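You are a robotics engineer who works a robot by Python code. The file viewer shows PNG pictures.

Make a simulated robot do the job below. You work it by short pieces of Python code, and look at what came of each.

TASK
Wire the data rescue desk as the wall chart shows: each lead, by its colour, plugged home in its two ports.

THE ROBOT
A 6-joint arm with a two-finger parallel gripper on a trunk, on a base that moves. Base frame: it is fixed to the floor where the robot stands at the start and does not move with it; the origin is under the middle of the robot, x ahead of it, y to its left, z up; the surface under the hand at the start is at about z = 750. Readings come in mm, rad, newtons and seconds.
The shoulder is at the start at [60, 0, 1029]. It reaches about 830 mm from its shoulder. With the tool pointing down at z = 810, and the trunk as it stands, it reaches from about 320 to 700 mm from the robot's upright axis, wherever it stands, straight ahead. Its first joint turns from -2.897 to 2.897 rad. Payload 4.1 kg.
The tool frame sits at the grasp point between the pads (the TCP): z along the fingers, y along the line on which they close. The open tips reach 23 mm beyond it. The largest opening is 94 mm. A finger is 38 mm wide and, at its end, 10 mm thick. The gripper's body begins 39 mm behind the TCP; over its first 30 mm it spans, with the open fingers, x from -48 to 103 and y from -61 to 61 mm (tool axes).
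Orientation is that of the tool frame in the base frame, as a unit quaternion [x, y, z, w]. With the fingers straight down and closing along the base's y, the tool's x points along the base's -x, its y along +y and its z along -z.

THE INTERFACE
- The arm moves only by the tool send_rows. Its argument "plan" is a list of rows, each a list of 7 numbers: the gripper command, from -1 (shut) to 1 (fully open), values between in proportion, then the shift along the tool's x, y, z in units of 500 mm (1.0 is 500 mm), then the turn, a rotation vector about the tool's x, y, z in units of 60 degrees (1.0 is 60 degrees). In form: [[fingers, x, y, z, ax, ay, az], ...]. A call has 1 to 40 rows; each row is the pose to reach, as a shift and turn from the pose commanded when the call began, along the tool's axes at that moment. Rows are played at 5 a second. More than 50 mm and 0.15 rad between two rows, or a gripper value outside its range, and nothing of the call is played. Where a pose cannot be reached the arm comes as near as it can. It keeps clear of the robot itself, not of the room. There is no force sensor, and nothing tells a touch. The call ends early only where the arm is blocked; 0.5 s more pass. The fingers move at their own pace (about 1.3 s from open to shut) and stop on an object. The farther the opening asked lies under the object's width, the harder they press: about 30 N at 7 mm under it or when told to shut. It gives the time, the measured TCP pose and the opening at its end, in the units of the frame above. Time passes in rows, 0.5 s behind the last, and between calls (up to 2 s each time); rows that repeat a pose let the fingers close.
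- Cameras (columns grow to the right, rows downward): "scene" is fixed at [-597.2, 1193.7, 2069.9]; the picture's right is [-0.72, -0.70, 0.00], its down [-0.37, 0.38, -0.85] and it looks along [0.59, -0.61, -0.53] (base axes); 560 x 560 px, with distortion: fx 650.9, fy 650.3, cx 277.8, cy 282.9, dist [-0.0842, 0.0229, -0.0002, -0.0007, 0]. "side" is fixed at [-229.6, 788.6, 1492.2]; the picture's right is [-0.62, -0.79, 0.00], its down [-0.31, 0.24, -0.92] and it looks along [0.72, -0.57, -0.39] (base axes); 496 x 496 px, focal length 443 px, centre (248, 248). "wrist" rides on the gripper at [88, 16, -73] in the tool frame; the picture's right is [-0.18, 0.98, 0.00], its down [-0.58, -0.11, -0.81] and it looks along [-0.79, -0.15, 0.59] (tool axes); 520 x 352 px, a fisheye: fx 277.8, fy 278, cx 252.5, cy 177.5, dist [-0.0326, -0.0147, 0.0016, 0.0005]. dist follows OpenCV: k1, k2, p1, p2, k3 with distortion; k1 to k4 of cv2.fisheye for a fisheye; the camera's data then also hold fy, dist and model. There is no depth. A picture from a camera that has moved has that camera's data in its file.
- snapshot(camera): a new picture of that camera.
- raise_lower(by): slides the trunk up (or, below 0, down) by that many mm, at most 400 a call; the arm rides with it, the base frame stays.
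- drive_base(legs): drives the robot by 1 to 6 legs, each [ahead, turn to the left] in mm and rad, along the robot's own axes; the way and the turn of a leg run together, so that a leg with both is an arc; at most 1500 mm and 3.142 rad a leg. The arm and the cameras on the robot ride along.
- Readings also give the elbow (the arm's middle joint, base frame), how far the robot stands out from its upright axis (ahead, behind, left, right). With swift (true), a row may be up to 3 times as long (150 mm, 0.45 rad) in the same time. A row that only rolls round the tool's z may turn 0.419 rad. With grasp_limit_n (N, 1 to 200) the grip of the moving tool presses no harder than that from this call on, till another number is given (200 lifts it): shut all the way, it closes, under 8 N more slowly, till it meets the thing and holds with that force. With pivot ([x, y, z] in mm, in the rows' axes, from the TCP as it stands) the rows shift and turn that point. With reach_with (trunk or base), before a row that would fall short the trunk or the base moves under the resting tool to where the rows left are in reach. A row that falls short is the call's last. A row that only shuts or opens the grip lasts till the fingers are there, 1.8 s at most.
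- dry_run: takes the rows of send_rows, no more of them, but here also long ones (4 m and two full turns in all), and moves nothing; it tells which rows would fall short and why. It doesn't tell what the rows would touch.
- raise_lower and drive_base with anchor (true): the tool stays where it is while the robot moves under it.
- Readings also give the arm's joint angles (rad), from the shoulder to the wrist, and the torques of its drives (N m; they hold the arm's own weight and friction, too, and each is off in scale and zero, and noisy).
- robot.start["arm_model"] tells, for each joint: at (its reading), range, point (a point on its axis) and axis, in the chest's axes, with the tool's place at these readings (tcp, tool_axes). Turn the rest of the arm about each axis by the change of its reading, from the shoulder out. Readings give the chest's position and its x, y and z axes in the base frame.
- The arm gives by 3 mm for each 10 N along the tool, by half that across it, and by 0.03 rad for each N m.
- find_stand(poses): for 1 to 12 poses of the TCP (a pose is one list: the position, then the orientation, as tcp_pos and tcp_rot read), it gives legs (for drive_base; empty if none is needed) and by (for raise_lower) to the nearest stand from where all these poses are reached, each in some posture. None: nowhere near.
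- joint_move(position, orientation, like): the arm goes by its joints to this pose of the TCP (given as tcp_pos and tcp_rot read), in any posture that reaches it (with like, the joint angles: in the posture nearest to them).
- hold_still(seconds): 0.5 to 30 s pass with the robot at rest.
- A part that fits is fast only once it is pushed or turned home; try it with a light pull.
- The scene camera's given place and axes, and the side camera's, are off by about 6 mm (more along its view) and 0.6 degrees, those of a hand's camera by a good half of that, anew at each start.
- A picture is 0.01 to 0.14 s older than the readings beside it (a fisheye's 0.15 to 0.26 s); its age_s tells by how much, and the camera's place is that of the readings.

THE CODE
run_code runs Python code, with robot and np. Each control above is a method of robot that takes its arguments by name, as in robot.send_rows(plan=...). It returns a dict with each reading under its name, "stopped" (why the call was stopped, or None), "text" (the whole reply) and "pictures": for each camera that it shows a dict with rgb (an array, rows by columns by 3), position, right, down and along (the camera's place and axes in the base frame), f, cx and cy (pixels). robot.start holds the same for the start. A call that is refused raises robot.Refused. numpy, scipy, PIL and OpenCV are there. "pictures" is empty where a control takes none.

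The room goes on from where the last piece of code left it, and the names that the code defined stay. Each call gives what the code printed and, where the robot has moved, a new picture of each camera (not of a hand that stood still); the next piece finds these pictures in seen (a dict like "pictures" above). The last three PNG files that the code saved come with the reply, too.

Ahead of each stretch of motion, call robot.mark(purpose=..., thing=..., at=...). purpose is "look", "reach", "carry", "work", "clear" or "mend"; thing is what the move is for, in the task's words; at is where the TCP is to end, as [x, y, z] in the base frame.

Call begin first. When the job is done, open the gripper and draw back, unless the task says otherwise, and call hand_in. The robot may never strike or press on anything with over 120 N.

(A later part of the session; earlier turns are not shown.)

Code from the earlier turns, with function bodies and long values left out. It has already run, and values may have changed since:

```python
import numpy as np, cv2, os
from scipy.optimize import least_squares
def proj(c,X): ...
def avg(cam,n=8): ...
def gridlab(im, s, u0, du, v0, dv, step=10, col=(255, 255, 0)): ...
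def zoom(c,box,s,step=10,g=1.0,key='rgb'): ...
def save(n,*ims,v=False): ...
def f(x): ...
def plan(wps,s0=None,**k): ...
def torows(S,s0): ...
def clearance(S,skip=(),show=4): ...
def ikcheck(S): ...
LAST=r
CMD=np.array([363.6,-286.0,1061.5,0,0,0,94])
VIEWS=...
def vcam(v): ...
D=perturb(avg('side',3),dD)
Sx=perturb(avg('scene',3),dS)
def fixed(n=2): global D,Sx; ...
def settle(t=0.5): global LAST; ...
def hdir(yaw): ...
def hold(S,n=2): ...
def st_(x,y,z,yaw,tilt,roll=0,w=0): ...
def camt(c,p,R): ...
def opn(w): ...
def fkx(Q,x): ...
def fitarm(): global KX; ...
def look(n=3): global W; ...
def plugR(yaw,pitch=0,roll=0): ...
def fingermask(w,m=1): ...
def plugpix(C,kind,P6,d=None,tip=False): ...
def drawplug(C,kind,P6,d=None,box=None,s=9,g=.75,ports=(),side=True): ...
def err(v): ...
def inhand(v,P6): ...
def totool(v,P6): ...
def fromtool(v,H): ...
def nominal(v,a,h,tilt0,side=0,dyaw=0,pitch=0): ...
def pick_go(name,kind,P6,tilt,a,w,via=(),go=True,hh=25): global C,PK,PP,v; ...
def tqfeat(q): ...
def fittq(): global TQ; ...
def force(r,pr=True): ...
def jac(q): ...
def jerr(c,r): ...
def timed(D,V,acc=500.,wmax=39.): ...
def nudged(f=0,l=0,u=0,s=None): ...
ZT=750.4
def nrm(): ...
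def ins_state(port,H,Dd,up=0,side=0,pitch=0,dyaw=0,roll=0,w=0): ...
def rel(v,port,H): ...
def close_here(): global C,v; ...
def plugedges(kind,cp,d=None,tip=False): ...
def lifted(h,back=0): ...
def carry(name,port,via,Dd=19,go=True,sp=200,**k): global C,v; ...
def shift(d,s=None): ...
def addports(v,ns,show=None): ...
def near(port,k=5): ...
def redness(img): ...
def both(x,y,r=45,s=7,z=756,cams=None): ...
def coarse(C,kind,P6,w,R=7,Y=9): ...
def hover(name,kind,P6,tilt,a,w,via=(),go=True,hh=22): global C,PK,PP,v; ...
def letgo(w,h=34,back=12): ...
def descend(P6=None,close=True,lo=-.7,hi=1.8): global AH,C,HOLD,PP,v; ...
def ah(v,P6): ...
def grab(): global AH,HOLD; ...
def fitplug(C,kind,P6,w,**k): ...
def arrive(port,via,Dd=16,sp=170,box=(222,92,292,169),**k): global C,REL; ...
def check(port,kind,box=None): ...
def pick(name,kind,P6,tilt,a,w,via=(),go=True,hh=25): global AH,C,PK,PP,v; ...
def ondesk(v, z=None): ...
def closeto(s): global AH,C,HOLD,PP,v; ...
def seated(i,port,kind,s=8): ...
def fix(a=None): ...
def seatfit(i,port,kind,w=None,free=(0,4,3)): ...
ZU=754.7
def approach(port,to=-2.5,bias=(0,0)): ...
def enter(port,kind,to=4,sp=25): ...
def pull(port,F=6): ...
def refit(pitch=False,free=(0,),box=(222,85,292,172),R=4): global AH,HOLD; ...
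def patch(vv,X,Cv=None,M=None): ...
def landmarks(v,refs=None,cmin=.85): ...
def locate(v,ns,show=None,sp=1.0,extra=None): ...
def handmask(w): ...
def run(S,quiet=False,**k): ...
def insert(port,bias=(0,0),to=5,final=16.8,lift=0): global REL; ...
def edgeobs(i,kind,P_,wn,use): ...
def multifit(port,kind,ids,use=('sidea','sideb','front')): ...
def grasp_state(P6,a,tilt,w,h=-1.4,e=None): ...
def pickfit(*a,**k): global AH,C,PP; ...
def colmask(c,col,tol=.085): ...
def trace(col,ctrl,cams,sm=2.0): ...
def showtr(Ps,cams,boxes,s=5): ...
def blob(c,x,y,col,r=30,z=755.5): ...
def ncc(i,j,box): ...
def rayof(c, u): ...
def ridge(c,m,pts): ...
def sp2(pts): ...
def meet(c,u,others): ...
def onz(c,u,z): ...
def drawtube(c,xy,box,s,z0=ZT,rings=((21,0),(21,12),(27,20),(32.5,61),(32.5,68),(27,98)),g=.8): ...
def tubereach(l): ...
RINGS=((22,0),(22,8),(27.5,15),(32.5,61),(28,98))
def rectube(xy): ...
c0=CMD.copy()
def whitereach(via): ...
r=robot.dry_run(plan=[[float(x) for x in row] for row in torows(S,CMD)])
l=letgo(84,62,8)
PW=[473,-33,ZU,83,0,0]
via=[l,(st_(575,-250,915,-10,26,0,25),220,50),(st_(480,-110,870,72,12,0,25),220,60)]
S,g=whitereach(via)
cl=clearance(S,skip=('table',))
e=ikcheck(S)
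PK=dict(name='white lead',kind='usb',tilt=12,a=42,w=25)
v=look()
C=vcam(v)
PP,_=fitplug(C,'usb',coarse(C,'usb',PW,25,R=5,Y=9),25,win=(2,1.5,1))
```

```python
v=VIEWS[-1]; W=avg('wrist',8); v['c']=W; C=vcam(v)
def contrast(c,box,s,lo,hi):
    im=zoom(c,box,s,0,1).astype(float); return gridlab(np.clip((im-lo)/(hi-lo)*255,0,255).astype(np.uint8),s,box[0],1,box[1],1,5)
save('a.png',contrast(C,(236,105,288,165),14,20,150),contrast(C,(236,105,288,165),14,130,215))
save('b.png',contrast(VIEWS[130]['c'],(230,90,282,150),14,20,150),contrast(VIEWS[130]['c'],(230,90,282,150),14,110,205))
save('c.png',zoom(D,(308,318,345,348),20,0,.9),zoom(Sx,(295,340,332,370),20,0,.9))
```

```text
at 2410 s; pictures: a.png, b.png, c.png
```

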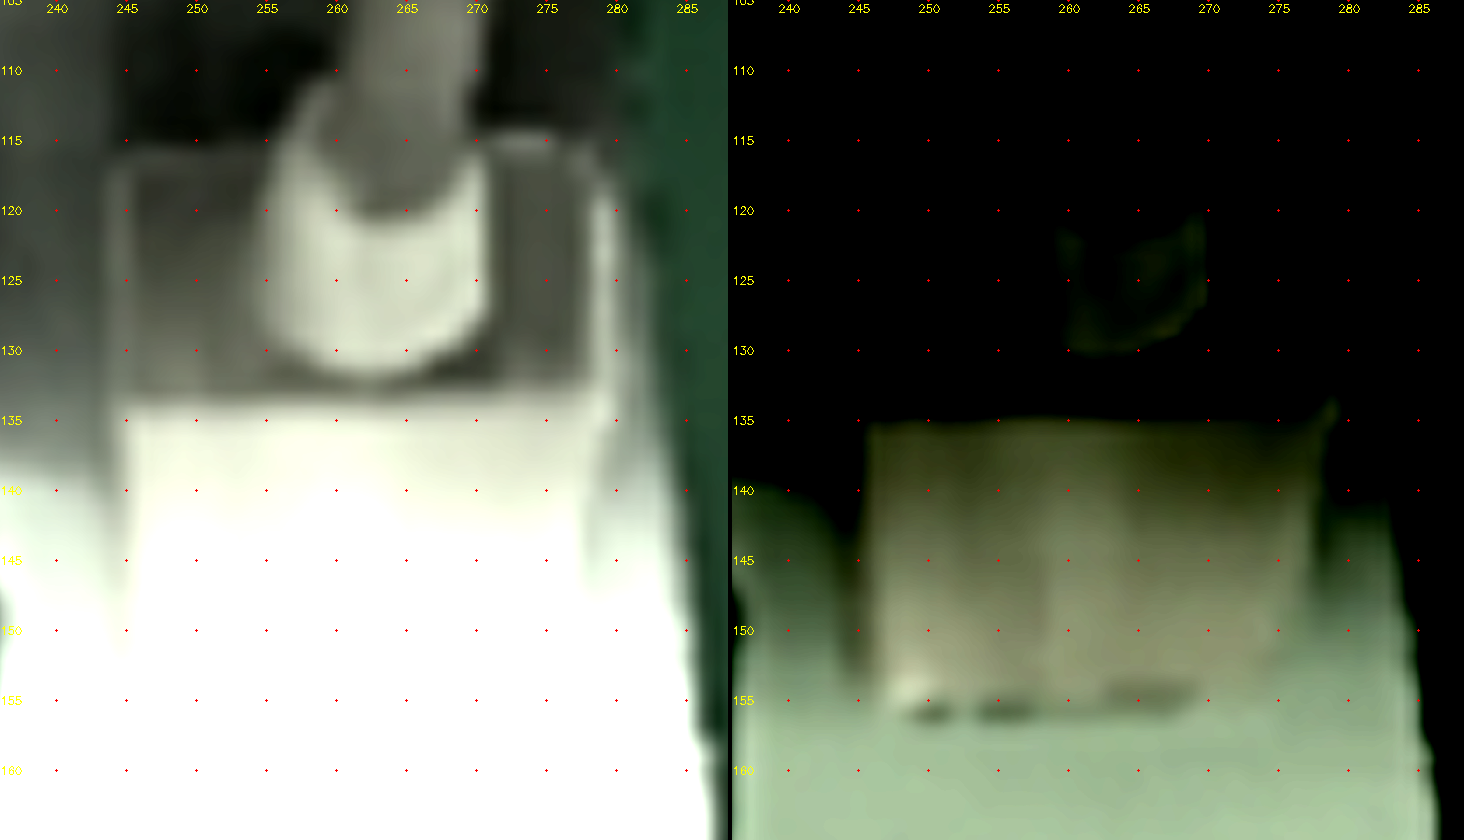

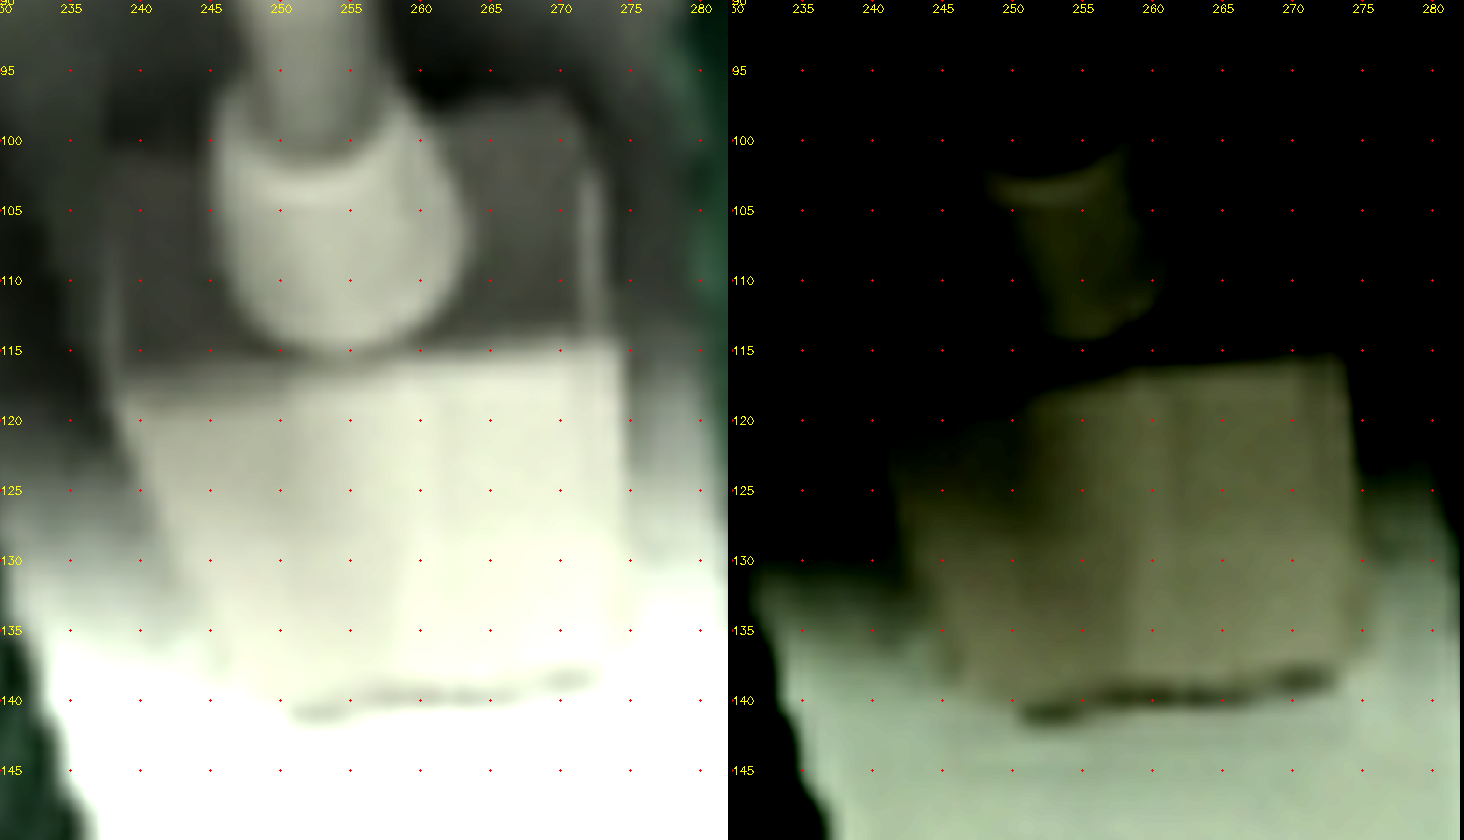

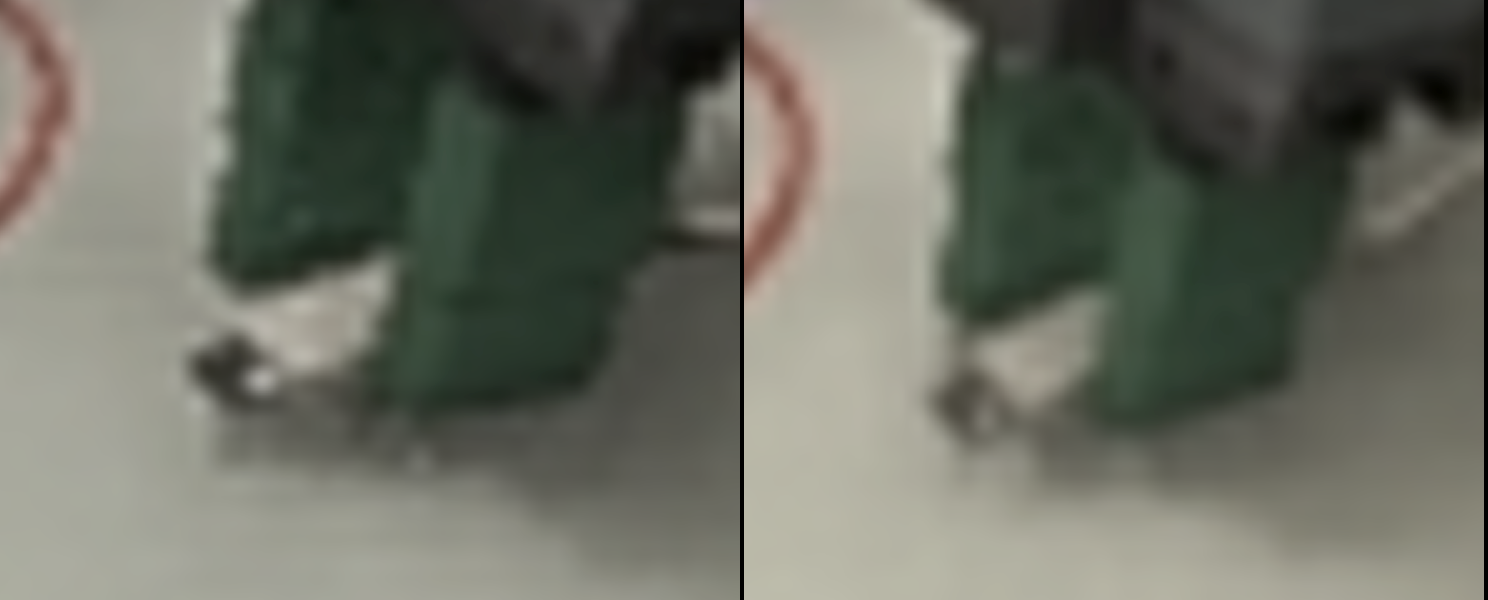

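```python
L_,w_,t_=27.2,7.6,4.3
LINES={'rt':([-L_,-w_,t_],[-L_,w_,t_]),'rb':([-L_,-w_,-t_],[-L_,w_,-t_]),'pl':([-L_,-w_,-t_],[-L_,-w_,t_]),'pr':([-L_,w_,-t_],[-L_,w_,t_]),'tip':([7.5,-6,2.25],[7.5,6,2.25]),'tl':([0,-6,2.25],[7.5,-6,2.25]),'tr':([0,6,2.25],[7.5,6,2.25]),'sl':([-L_,-w_,t_],[0,-w_,t_]),'sr':([-L_,w_,t_],[0,w_,t_]),'boot':([-L_-9,-2,2.4],[-L_-9,2,2.4]),'bootb':([-L_,-2,3.6],[-L_,2,3.6]),'bootc':([-L_-9,0,0],[-L_-9,0,3])}
FR=[('pl',237.7,110),('pr',272.2,106),('rt',240,117.3),('rt',271,114.4),('rb',241,101),('rb',268,97),('tip',252.5,141),('tip',271,138.5),('tl',250.7,141),('tr',272.8,138.3),('sl',243,130),('sr',274.7,130),('boot',252.5,102),('bootb',254.5,114.8),('bootc',252.3,101)]
FL=[('pl',244.4,125),('pr',279,124),('rt',247,133.8),('rt',277,132.7),('rb',248,115.5),('rb',274,114.2),('tip',250,156),('tip',267,155.1),('tl',248.5,156),('tr',269.3,155),('sl',245.5,147),('sr',276.8,147),('boot',263.5,121),('bootb',262.5,131.7),('bootc',263.7,120)]
def lres(Cc,P_,F):
    R=plugR(*P_[3:]); o=[]
    for n,a,b in F:
        e=proj(Cc,np.array(LINES[n],float)@R.T+P_[:3]); t=e[1]-e[0]; t/=np.linalg.norm(t); o.append((np.array([a,b])-e[0])@[-t[1],t[0]])
    return np.array(o)
r0=lres(vcam(VIEWS[130]),np.array([484.14,-189.11,754.7,-94.82,0,0]),FR); print(np.round(r0,2))
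def lowest(P_):
    R=plugR(*P_[3:]); c=np.array([[x,y,-4.3] for x in(0,-L_) for y in(-w_,w_)]+[[7.5,y,-2.25] for y in(-6,6)]); return (c@R.T+P_[:3])[:,2].min()
for sg in (.2,1,10):
    f=lambda x:np.r_[(lres(C,x,FL)-r0)/.4,(lowest(x)-ZT)/sg,x[5]/3]
    o=least_squares(f,[473,-32,755,75,-5,0]); J=o.jac; print(np.round(o.x,2),'sd',np.round(np.sqrt(np.diag(np.linalg.inv(J.T@J))),2),'low',lowest(o.x).round(2),np.round(o.fun*.4,1))
    if sg==.2: PP=o.x.copy()
AH=ah(v,PP); save('a.png',drawplug(C,'usb',PP,s=9))
```

```text
[ 1.14  0.7  -0.34 -0.07  0.32 -0.84 -0.19 -0.88 -0.53 -1.1   0.05 -0.18
 -0.38  0.14  2.11]
[472.49 -34.12 755.    70.2   -9.19  -1.82] sd [0.16 0.41 0.21 0.29 0.32 0.78] low 750.52 [ 0.5  0.3  0.3 -0.1 -1.3 -0.7  0.2  0.7 -0.6  0.7  0.1 -0.6  1.3 -0.3
 -0.4  0.2 -0.2]
[472.17 -35.38 755.79  70.25  -9.41  -1.77] sd [0.25 0.86 0.52 0.29 0.35 0.78] low 751.32 [ 0.3  0.5  0.2 -0.2 -1.1 -0.5  0.1  0.6 -0.7  0.8 -0.1 -0.4  1.3 -0.3
 -0.4  0.4 -0.2]
[472.04 -35.9  756.11  70.27  -9.51  -1.74] sd [0.27 0.98 0.6  0.29 0.35 0.78] low 751.64 [ 0.2  0.6  0.1 -0.2 -1.1 -0.5  0.1  0.6 -0.7  0.8 -0.2 -0.3  1.3 -0.4
 -0.3  0.  -0.2]
a,side,h,tilt,dyaw [ 41.03  -2.02   4.85  11.94 -12.73] corner z 750.15
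at 2410 s; pictures: a.png
```

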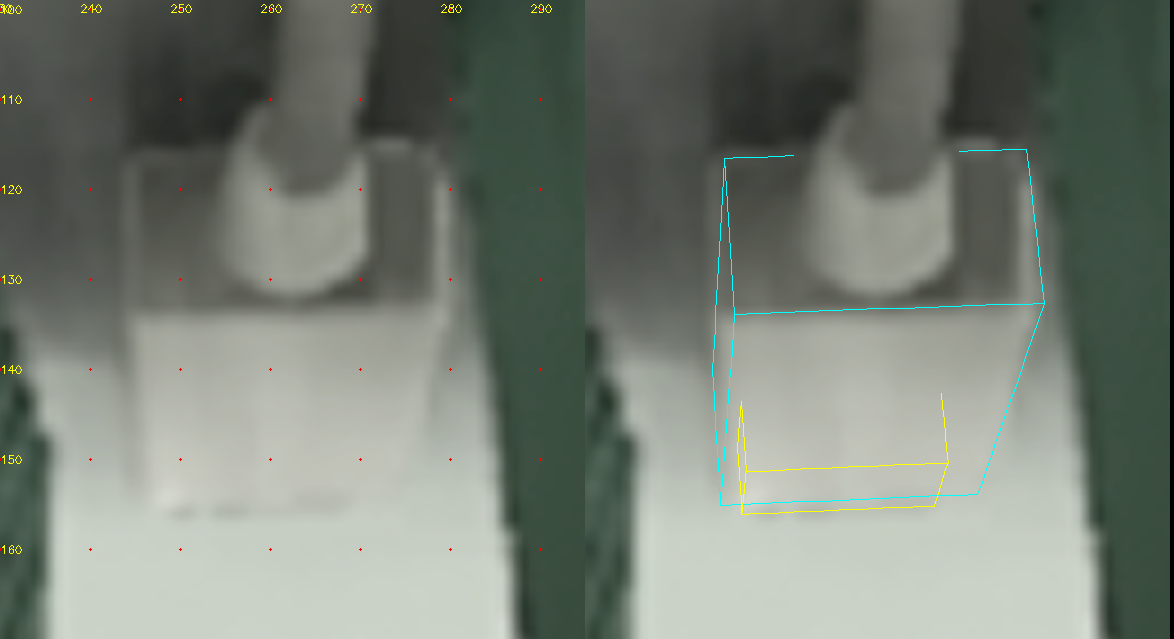

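```python
AH[4]=-11.7; s=fix(41.5); print(CMD,s); s[6]=0; o=s.copy(); o[6]=CMD[6]
m=(CMD+o)/2
run([m,o,s],quiet=True); settle(); v=look(6); force(LAST); ondesk(v); C=vcam(v)
AH=ah(v,PP)
save('a.png',contrast(C,(230,100,282,165),13,20,150),contrast(C,(230,100,282,165),13,130,215))
save('b.png',contrast(VIEWS[131]['c'],(230,90,282,150),13,20,150),contrast(VIEWS[131]['c'],(230,90,282,150),13,110,205))
HOLD=nominal(v,AH[0],AH[2],AH[3],pitch=-9.2)
save('c.png',drawplug(C,'usb',fromtool(v,HOLD),s=9,box=(222,95,292,172)))
```

```text
[469.56363008 -60.98698709 775.34771694  83.          12.
   0.          25.        ] [466.02300646 -61.02705092 775.34771694  71.3         12.
   0.          25.        ]
t 2411.8 stopped None | tcp [465.4 -63.7 776.7] [ 7.143e+01  1.184e+01 -4.000e-02] open 14.8 | read-cmd [-0.6 -2.7  1.4] [ 0.13 -0.16 -0.04] | q [ 0.288  0.621  2.227  0.637  0.351 -2.142] tq [-0.53 -9.98 -1.99 -0.03  0.36  0.  ]
view 145 cam-cmd [-1.4 -2.3  0.7] fk-cmd [-1.  -1.3  1.4] [ 0.2  -0.31  0.01]
force on hand ~ [ 0.4 -1.7  5.6] res [-0.53  2.21  1.07 -0.03  0.21]
dz -0.25
a,side,h,tilt,dyaw [43.04  1.81  4.85 11.69 -1.3 ] corner z 750.15
at 2412 s; pictures: scene, wrist, side, a.png, b.png, c.png
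```

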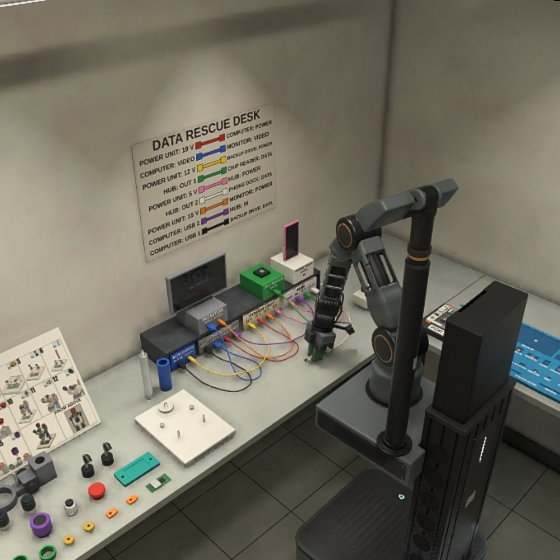

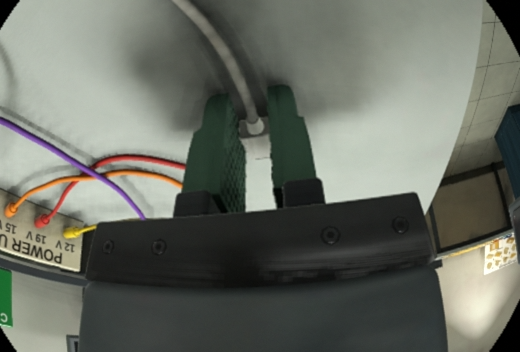

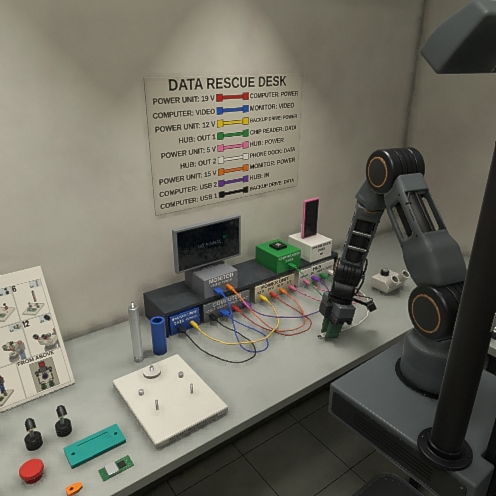

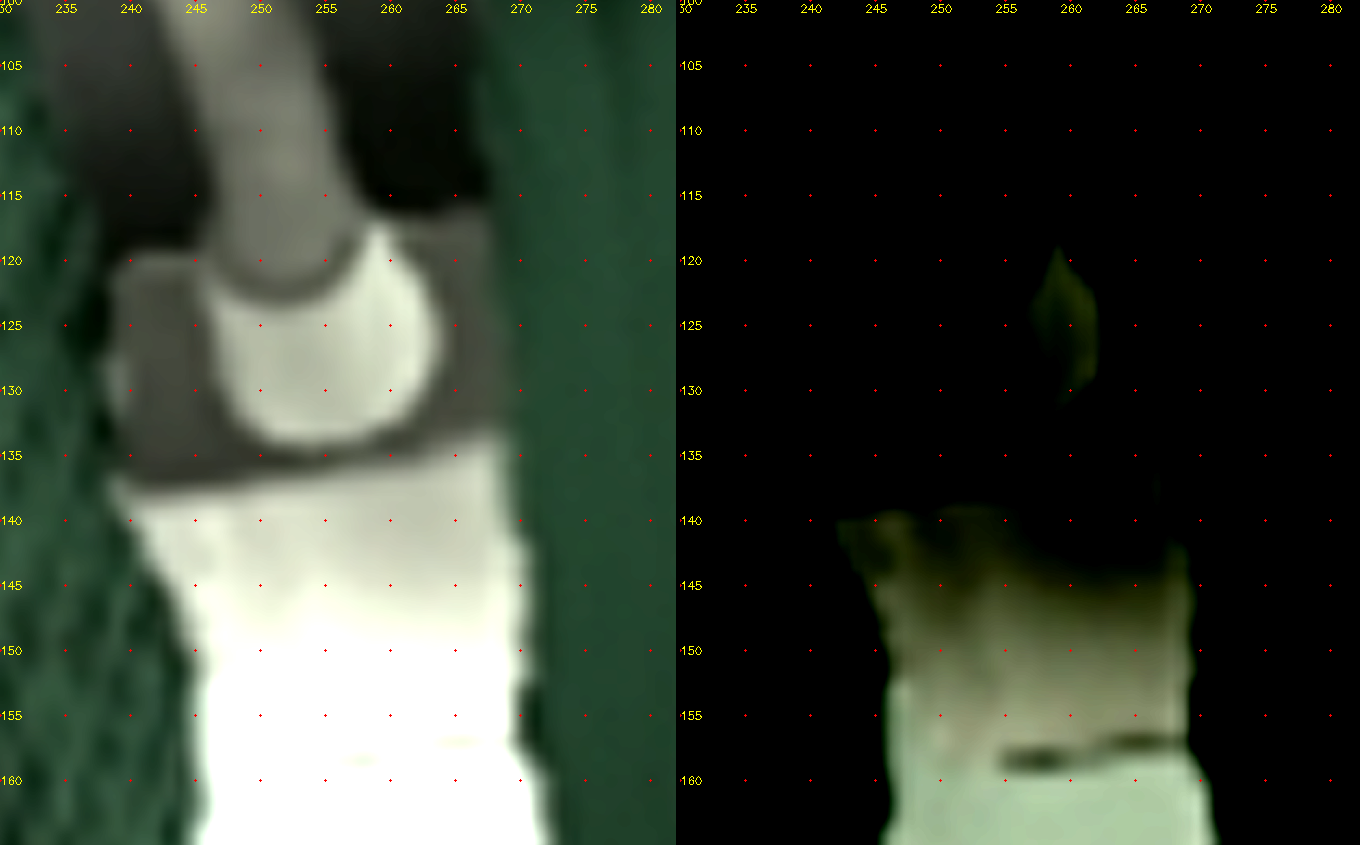

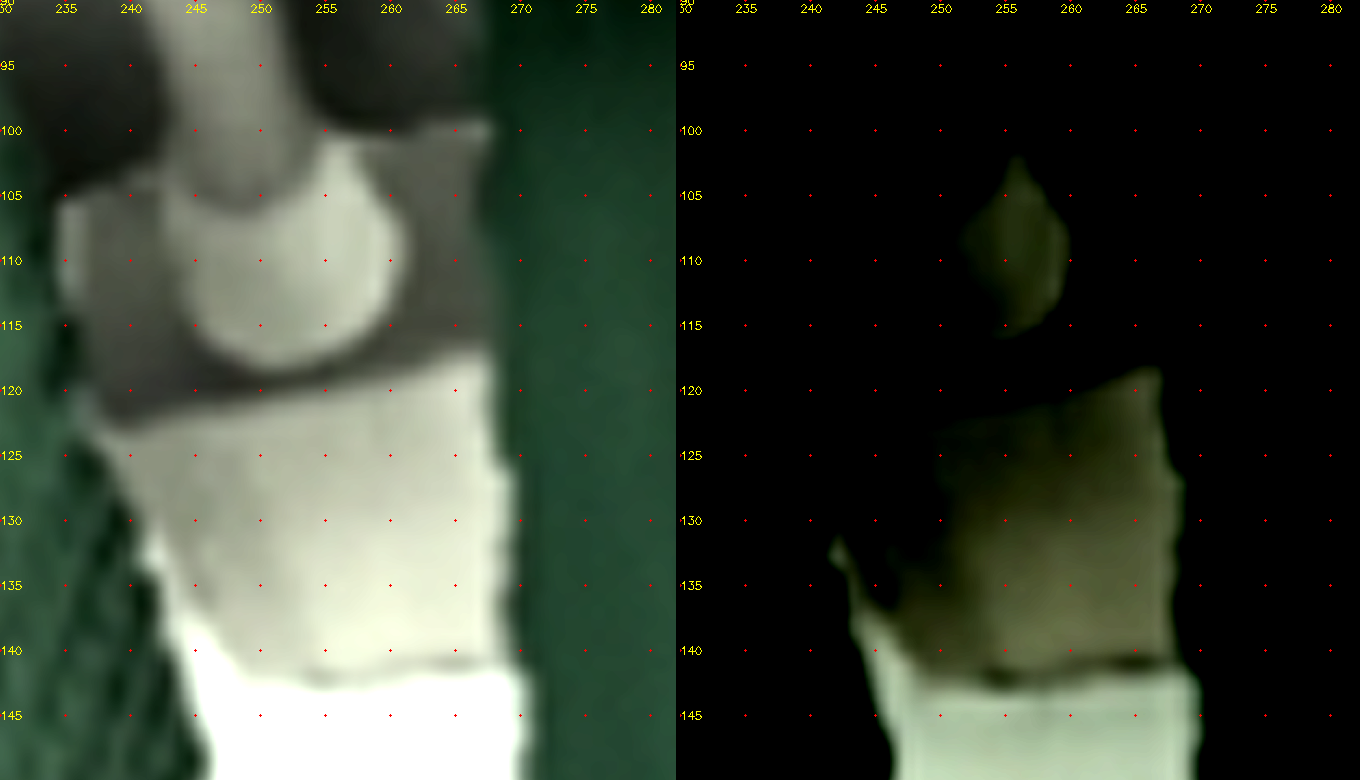

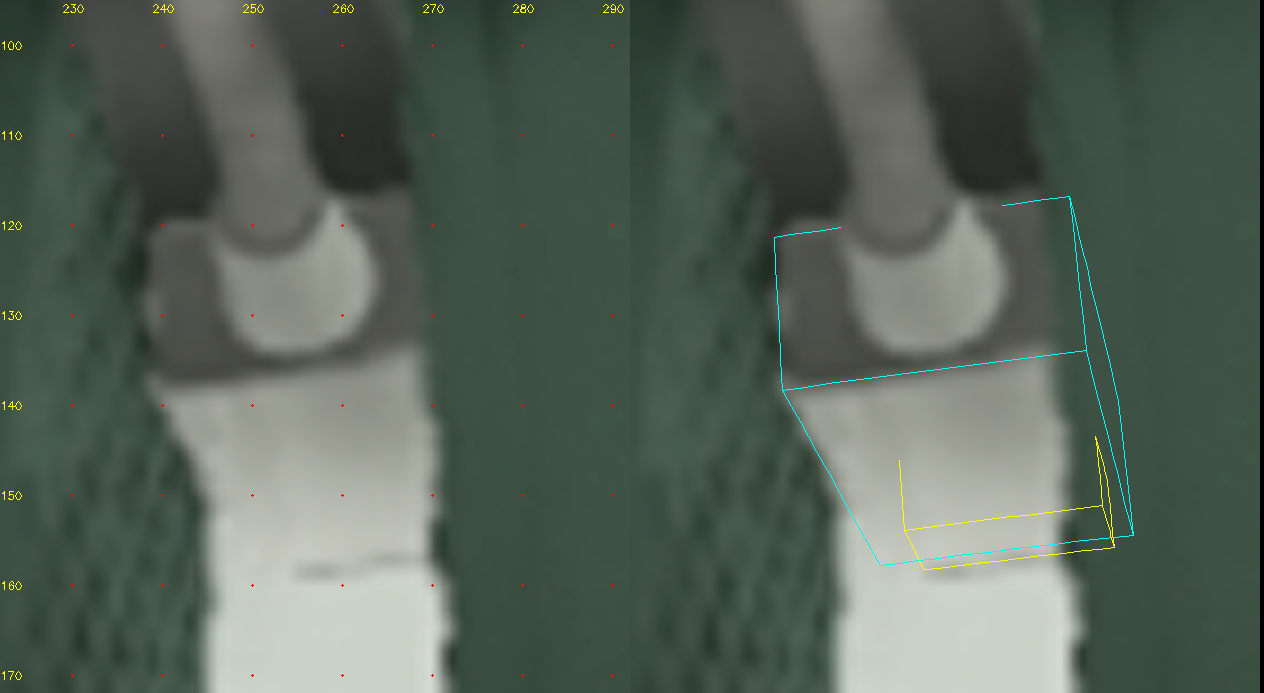

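```python
FR2=[('rt',241,122.5),('rt',265,118.2),('rb',239,104.2),('rb',263,100),('tip',255,142.3),('tip',265,141),('boot',248.5,106.3),('bootb',251.5,118.3)]
FL2=[('rt',242,137.7),('rt',265,134.6),('rb',242,119.3),('rb',264,116.3),('tip',257,158.5),('tip',266,157.1),('boot',251.5,123.5),('bootb',254.5,134.2)]
v1=VIEWS[131]; r1=lres(vcam(v1),fromtool(v1,nominal(v1,39.3,4.6,22.29)),FR2); print(np.round(r1,2))
for hh in (4.3,4.55,4.85,5.5):
    f=lambda x:lres(C,fromtool(v,nominal(v,x[0],hh,AH[3],pitch=x[1])),FL2)-r1
    o=least_squares(f,[43,-9]); print(hh,np.round(o.x,2),np.round(o.fun,2))
    if hh==4.55: best=o.x
HOLD=nominal(v,best[0],4.55,AH[3],pitch=best[1])
for Dd,up in ((0,0),(16,0),(24,10),(34,35)):
    s=ins_state('DOCK',HOLD,Dd,up=up,pitch=.4); print(Dd,np.round(s,1),end=' '); clearance([s])
```

```text
[ 1.44  0.47 -0.5  -1.21 -0.85 -0.89 -0.12  0.18]
4.3 [44.78 -7.38] [-0.88  0.01 -0.75 -0.    0.38  0.1   1.19 -0.03]
4.55 [44.36 -7.46] [-0.91 -0.02 -0.7   0.05  0.36  0.08  1.19 -0.05]
4.85 [43.85 -7.56] [-0.94 -0.06 -0.64  0.11  0.35  0.07  1.19 -0.08]
5.5 [42.75 -7.78] [-1.03 -0.14 -0.51  0.24  0.31  0.03  1.19 -0.14]
0 [ 695.3 -293.2  870.9   -1.6   19.6    0.     0. ] clear: [(('finger', 'dock'), 9.7, 0), (('finger', 'shelf'), 24.4, 0), (('finger', 'tube'), 27.4, 0), (('rail', 'dock'), 31.5, 0)] rows 1
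16 [ 679.3 -292.7  870.9   -1.6   19.6    0.     0. ] clear: [(('finger', 'tube'), 12.4, 0), (('finger', 'dock'), 25.7, 0), (('finger', 'shelf'), 31.5, 0), (('finger', 'lower'), 41.9, 0)] rows 1
24 [ 671.3 -292.5  880.9   -1.6   19.6    0.     0. ] clear: [(('finger', 'tube'), 8.2, 0), (('finger', 'dock'), 33.7, 0), (('finger', 'shelf'), 44.3, 0), (('finger', 'lower'), 54.7, 0)] rows 1
34 [ 661.3 -292.2  905.9   -1.6   19.6    0.     0. ] clear: [(('finger', 'tube'), 28.9, 0), (('finger', 'dock'), 43.7, 0), (('finger', 'shelf'), 70.5, 0), (('rail', 'dock'), 80.3, 0)] rows 1
at 2412 s; pictures: none, as the robot has not moved
```

```python
HOLD=nominal(v,44.4,4.55,AH[3],pitch=-7.9); BOX=(218,100,292,178)
pre=ins_state('DOCK',HOLD,15,pitch=.4,up=1); ap=ins_state('DOCK',HOLD,22,up=14,pitch=.4); hi=ins_state('DOCK',HOLD,40,up=50,side=6,pitch=.4)
S=plan([(lifted(55,8),110,25),(st_(500,-115,885,45,15,0,0),160,50),(st_(580,-220,930,6,19,0,0),160,50),(hi,130,20),(ap,70,8),(pre,40,0)],acc=400)
cl=clearance(S); e=ikcheck(S); print(np.round(S)); assert e<1 and cl>4
robot.mark(purpose='carry',thing='white lead',at=ins_state('DOCK',HOLD,0)[:3].tolist()); run(S,quiet=True); settle(); v=look()
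locate(v,near('DOCK')); C=vcam(v); REL=rel(v,'DOCK',HOLD); force(LAST)
save('a.png',drawplug(C,'usb',fromtool(v,HOLD),box=BOX,s=9,g=.7,ports=['DOCK']))
fixed(3); save('b.png',zoom(D,(275,225,410,335),9,0,.85))
```

```text
clear: [(('finger', 'table'), 6.1, 0), (('finger', 'tube'), 12.1, 17), (('finger', 'dock'), 24.8, 19), (('finger', 'shelf'), 31.7, 19)] rows 20
ik err 0.0 qmin [ 0.29  0.38  1.22  0.26  0.36 -2.12] qmax [ 0.54  0.92  2.25  0.62  0.73 -0.68] maxstep [0.03 0.07 0.12 0.07 0.05 0.14]
[[ 466.  -62.  783.   71.   12.    0.    0.]
 [ 465.  -65.  803.   71.   12.    0.    0.]
 [ 466.  -70.  826.   70.   12.    0.    0.]
 [ 473.  -81.  845.   64.   13.    0.    0.]
 [ 484.  -94.  861.   57.   14.    0.    0.]
 [ 495. -109.  875.   49.   15.    0.    0.]
 [ 508. -126.  887.   42.   15.    0.    0.]
 [ 523. -145.  898.   34.   16.    0.    0.]
 [ 538. -165.  907.   26.   17.    0.    0.]
 [ 554. -186.  915.   19.   18.    0.    0.]
 [ 573. -208.  923.   11.   18.    0.    0.]
 [ 592. -229.  926.    6.   19.    0.    0.]
 [ 611. -247.  926.    3.   19.    0.    0.]
 [ 630. -264.  924.    1.   20.    0.    0.]
 [ 649. -280.  920.   -1.   20.    0.    0.]
 [ 661. -288.  908.   -2.   20.    0.    0.]
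 [ 667. -290.  896.   -2.   20.    0.    0.]
 [ 673. -292.  885.   -2.   20.    0.    0.]
 [ 677. -293.  877.   -2.   20.    0.    0.]
 [ 680. -293.  872.   -2.   20.    0.    0.]]
t 2416.6 stopped None | tcp [ 680.6 -293.3  872. ] [-1.62 19.81  0.05] open 14.7 | read-cmd [ 0.5 -0.6  0.4] [-0.05 -0.19  0.05] | q [ 0.532  0.925  1.211  0.253  0.719 -0.672] tq [ 1.700e-01 -1.878e+01 -7.250e+00 -2.000e-02 -2.500e-01 -1.000e-02]
view 146 cam-cmd [ 0.2 -0.6 -0.8] fk-cmd [ 0.9  0.2 -0.5] [ 0.04 -0.27  0.14]

located: dp [-0.13 -0.04 -0.4 ] dr [-0.01  0.   -0.  ] ports 0 [] labels 16 rms 0.33
tip rel. port: along -5.35 left 0.25 up -0.06 | yaw 0.04 pitch 0.12 roll 0.13
force on hand ~ [ 0.4  0.1 -0.1] res [ 0.17  0.03  0.01 -0.06  0.05]
at 2417 s; pictures: scene, wrist, side, a.png, b.png
```

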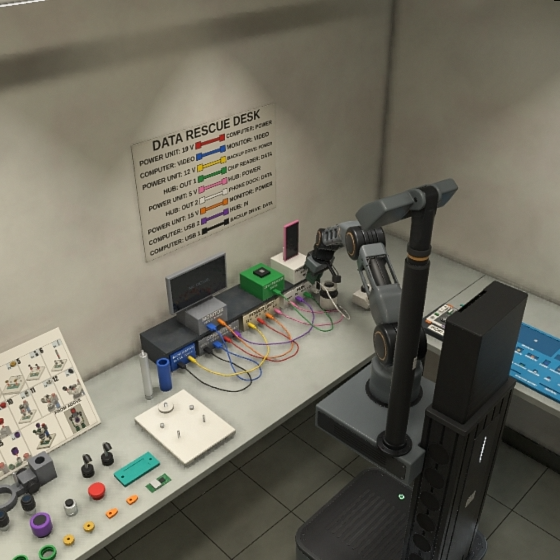

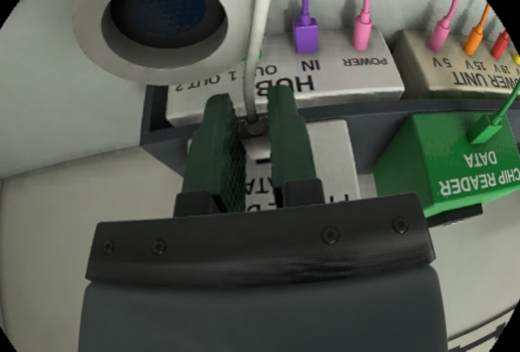

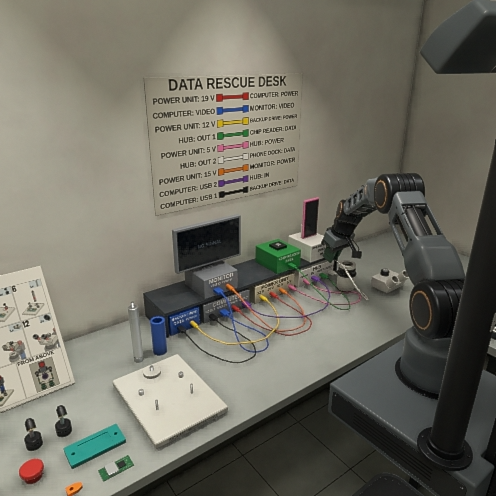

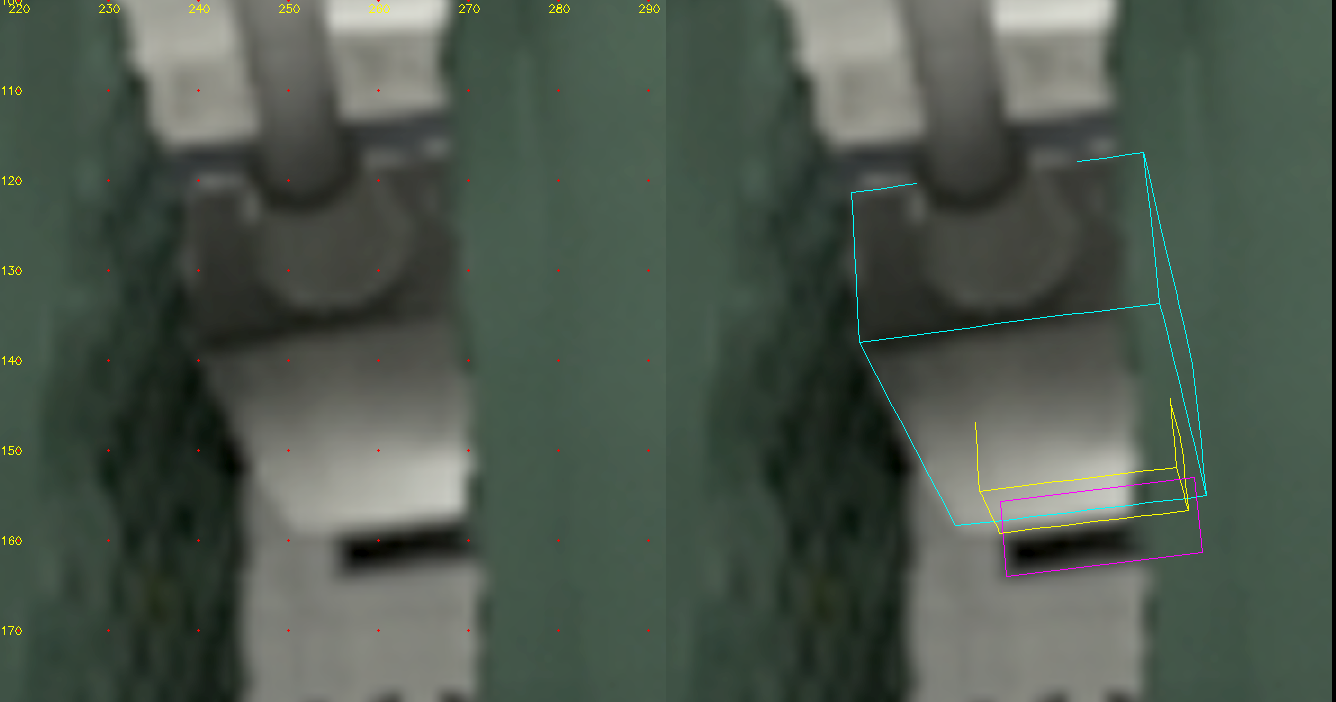

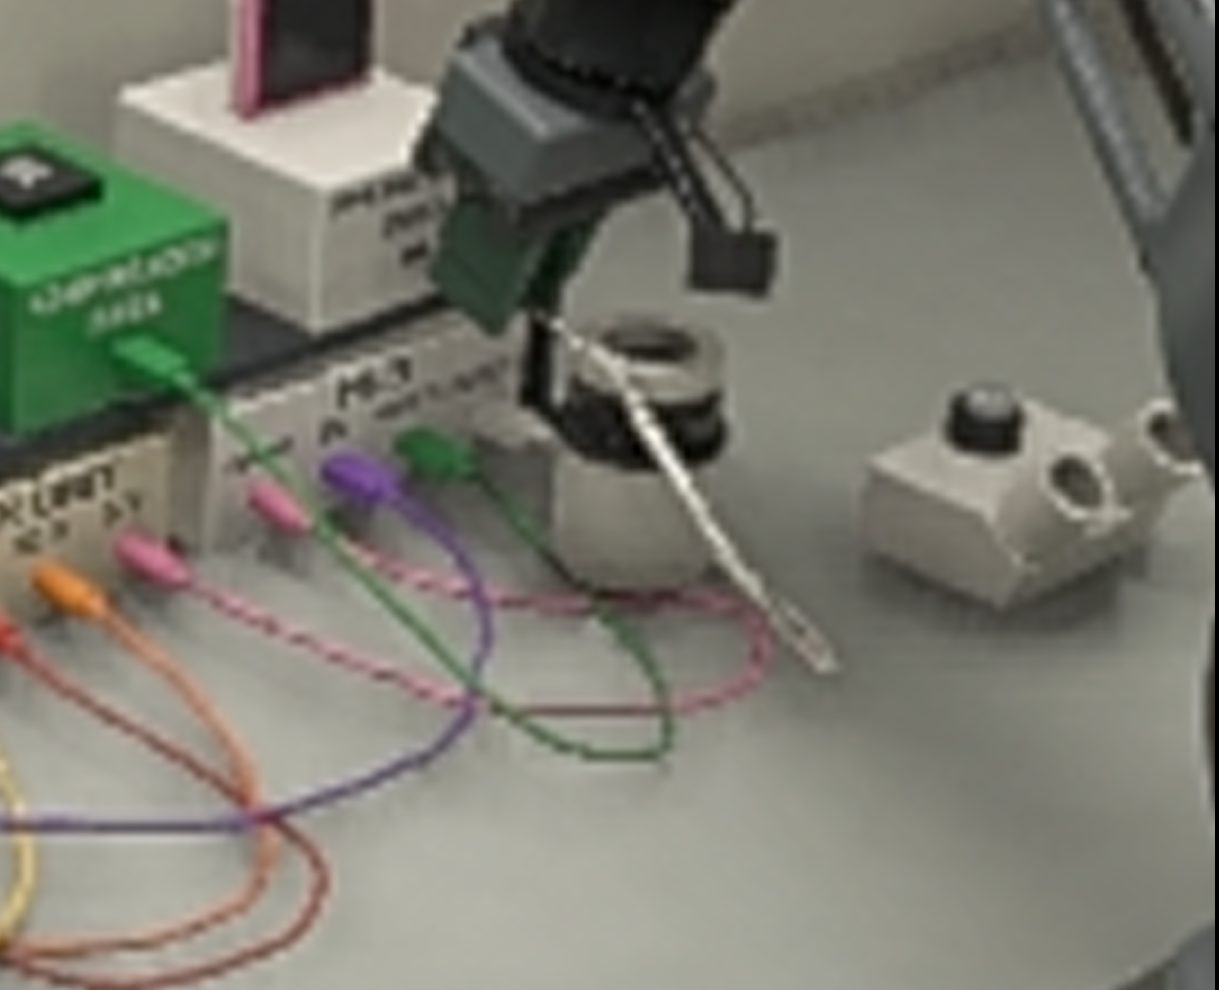

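```python
ok=insert('DOCK',bias=(.25,.1),to=4.5,final=17); print(ok)
n=len(VIEWS); save('b.png',*[zoom(VIEWS[k]['c'],(228,108,282,194),8,10,.6) for k in range(146,n)])
```

```text
t 2418.0 stopped None | tcp [ 688.  -293.9  870.2] [-1.47 19.47  0.25] open 14.7 | read-cmd [-2.  -0.9 -1.6] [ 0.11 -0.53  0.25] | q [ 0.525  0.956  1.152  0.241  0.749 -0.651] tq [ -0.91 -19.42  -8.99   0.33  -1.19   0.05]
view 147 cam-cmd [-0.9  0.9 -0.5] fk-cmd [ 0.1 -0.2 -0.8] [ 0.03 -0.5   0.26]

located: dp [-0.92  0.03 -0.31] dr [-0.01  0.   -0.  ] ports 0 [] labels 16 rms 0.35
tip rel. port: along 2.9 left -0.06 up -0.31 | yaw 0.03 pitch -0.11 roll 0.25
force on hand ~ [-6.1  1.5  0.9] res [-0.91 -0.31 -1.65  0.29 -0.89]
t 2419.5 stopped None | tcp [ 695.7 -295.   871.5] [-1.53 18.99  0.6 ] open 14.7 | read-cmd [-6.8 -1.6 -0.3] [ 0.05 -1.    0.6 ] | q [ 0.52   0.988  1.091  0.23   0.787 -0.634] tq [-4.030e+00 -2.162e+01 -1.322e+01  1.250e+00 -3.730e+00  2.000e-02]
view 148 cam-cmd [-5.9  0.1  0.1] fk-cmd [-4.9 -0.6 -1.3] [ 0.15 -1.05  0.54]

located: dp [-1.81  0.66  0.56] dr [ 0.02  0.   -0.02] ports 0 [] labels 16 rms 0.36
tip rel. port: along 9.29 left 0.14 up -0.33 | yaw 0.13 pitch -0.65 roll 0.56
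force on hand ~ [-22.8   4.6   2. ] res [-4.03 -2.23 -5.81  1.21 -3.44]
t 2420.8 stopped None | tcp [ 694.7 -293.5  870.6] [-1.84 20.03  0.09] open 14.7 | read-cmd [ 2.8 -0.4 -1.2] [-0.27  0.04  0.09] | q [ 0.522  0.965  1.138  0.248  0.742 -0.649] tq [  0.54 -18.51  -6.01  -0.18   0.7   -0.1 ]
view 149 cam-cmd [ 3.   0.2 -0.6] fk-cmd [ 3.  0. -1.] [-0.19  0.23  0.24]

located: dp [-0.01  0.01 -0.6 ] dr [-0.04  0.    0.01] ports 0 [] labels 15 rms 0.37
tip rel. port: along 8.81 left 0.05 up -0.24 | yaw -0.18 pitch 0.63 roll 0.19
force on hand ~ [ 5.8 -2.1 -0.7] res [ 0.54  0.69  1.37 -0.22  1.02]
HOME
True
at 2421 s; pictures: scene, wrist, side, b.png
```

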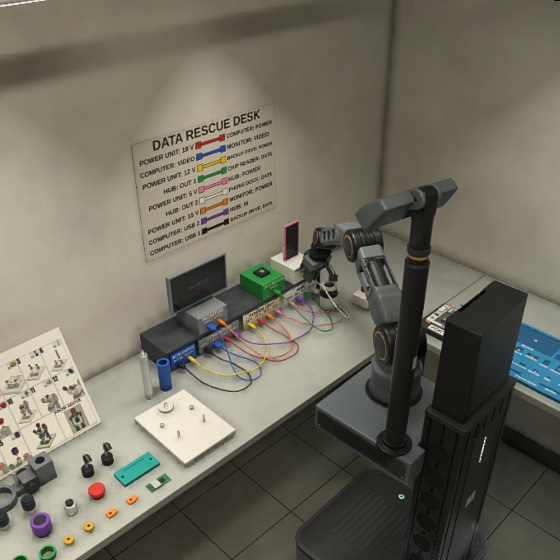

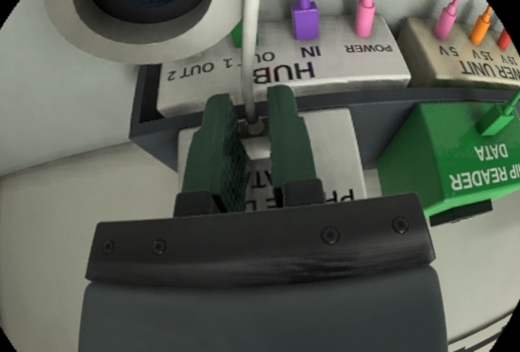

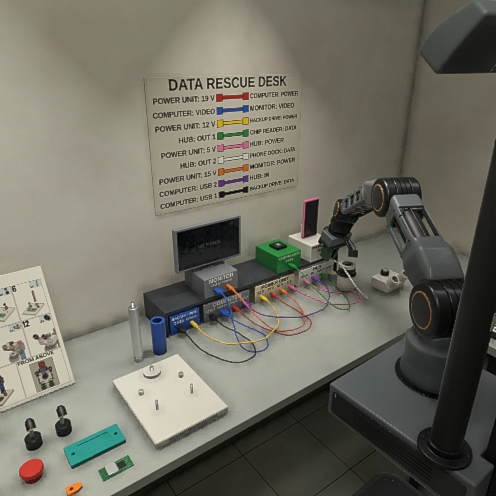

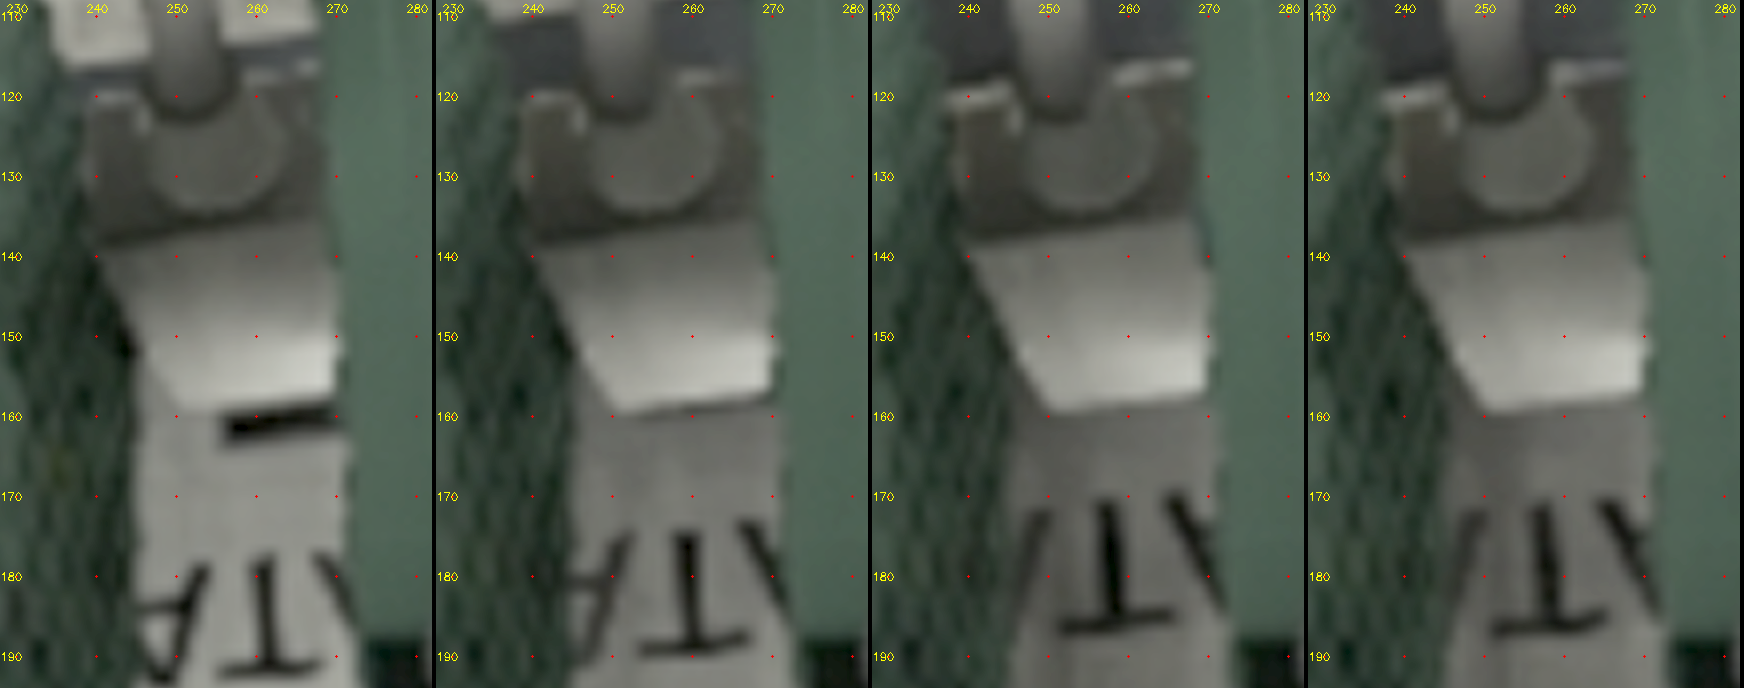

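```python
for i in (146,147,149): seatfit(i,'CHIP','usb')
save('a.png',seated(146,'CHIP','usb',s=10))
for i in (139,141):
    locate(VIEWS[i],[],sp=1.5); seatfit(i,'H_O1','usb')
print('label shift',ncc(148,149,(250,168,272,190)))
```

```text
plug [ 733.03 -144.39  853.44   -3.65    2.81    0.  ] {} {'rear': (12, 0.1), 'front': (12, 0.11), 'sidea': (12, -0.25), 'posta': (4, 0.17), 'lowa': (12, 0.02), 'fposta': (4, -0.5), 'bottoma': (2, -0.39), 'sideb': (12, 0.52), 'postb': (2, -0.45), 'bottomb': (2, -0.75)}
    146 CHIP gap -0.24 dz 0.0 yaw -2.1 pitch 2.8
plug [ 732.99 -144.39  853.44   -4.29    3.24    0.  ] {} {'rear': (12, 0.09), 'front': (12, 0.09), 'sidea': (12, -0.19), 'posta': (4, -0.06), 'lowa': (12, 0.11), 'fposta': (4, -0.65), 'bottoma': (3, 0.3), 'sideb': (12, 0.66), 'postb': (4, -0.24)}
    147 CHIP gap -0.2 dz 0.0 yaw -2.7 pitch 3.2
plug [ 733.07 -144.39  853.44   -4.19    2.91    0.  ] {} {'rear': (12, 0.05), 'front': (11, 0.09), 'sidea': (12, -0.19), 'posta': (4, 0.01), 'lowa': (12, -0.02), 'fposta': (4, -0.46), 'bottoma': (3, 0.32), 'sideb': (12, 0.61), 'postb': (4, -0.29)}
    149 CHIP gap -0.28 dz 0.0 yaw -2.6 pitch 2.9

located: dp [ 0.33  0.67 -0.6 ] dr [-0.  0.  0.] ports 0 [] labels 8 rms 0.28
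plug [ 728.68 -298.71  771.31   -1.83    2.03    0.  ] {} {'rear': (12, -0.01), 'front': (12, 0.03), 'sidea': (12, -0.12), 'posta': (4, 0.12), 'bottoma': (3, -0.36), 'sideb': (12, 0.14), 'postb': (4, -0.19), 'lowb': (11, 0.22), 'fpostb': (4, 0.07), 'bottomb': (3, 0.12)}
    139 H_O1 gap -0.19 dz 0.0 yaw -0.3 pitch 2.0

located: dp [ 0.26  0.92 -0.76] dr [-0.  0.  0.] ports 0 [] labels 8 rms 0.27
plug [ 728.6  -298.71  771.31   -2.11    1.69    0.  ] {} {'rear': (12, 0.01), 'front': (12, 0.05), 'sidea': (12, -0.09), 'posta': (4, 0.05), 'bottoma': (3, -0.35), 'sideb': (12, 0.17), 'postb': (4, -0.17), 'lowb': (12, 0.09), 'fpostb': (4, 0.17), 'bottomb': (3, 0.05)}
    141 H_O1 gap -0.1 dz 0.0 yaw -0.5 pitch 1.7
label shift (array([-0.12,  0.38]), 0.974)
at 2421 s; pictures: a.png
```

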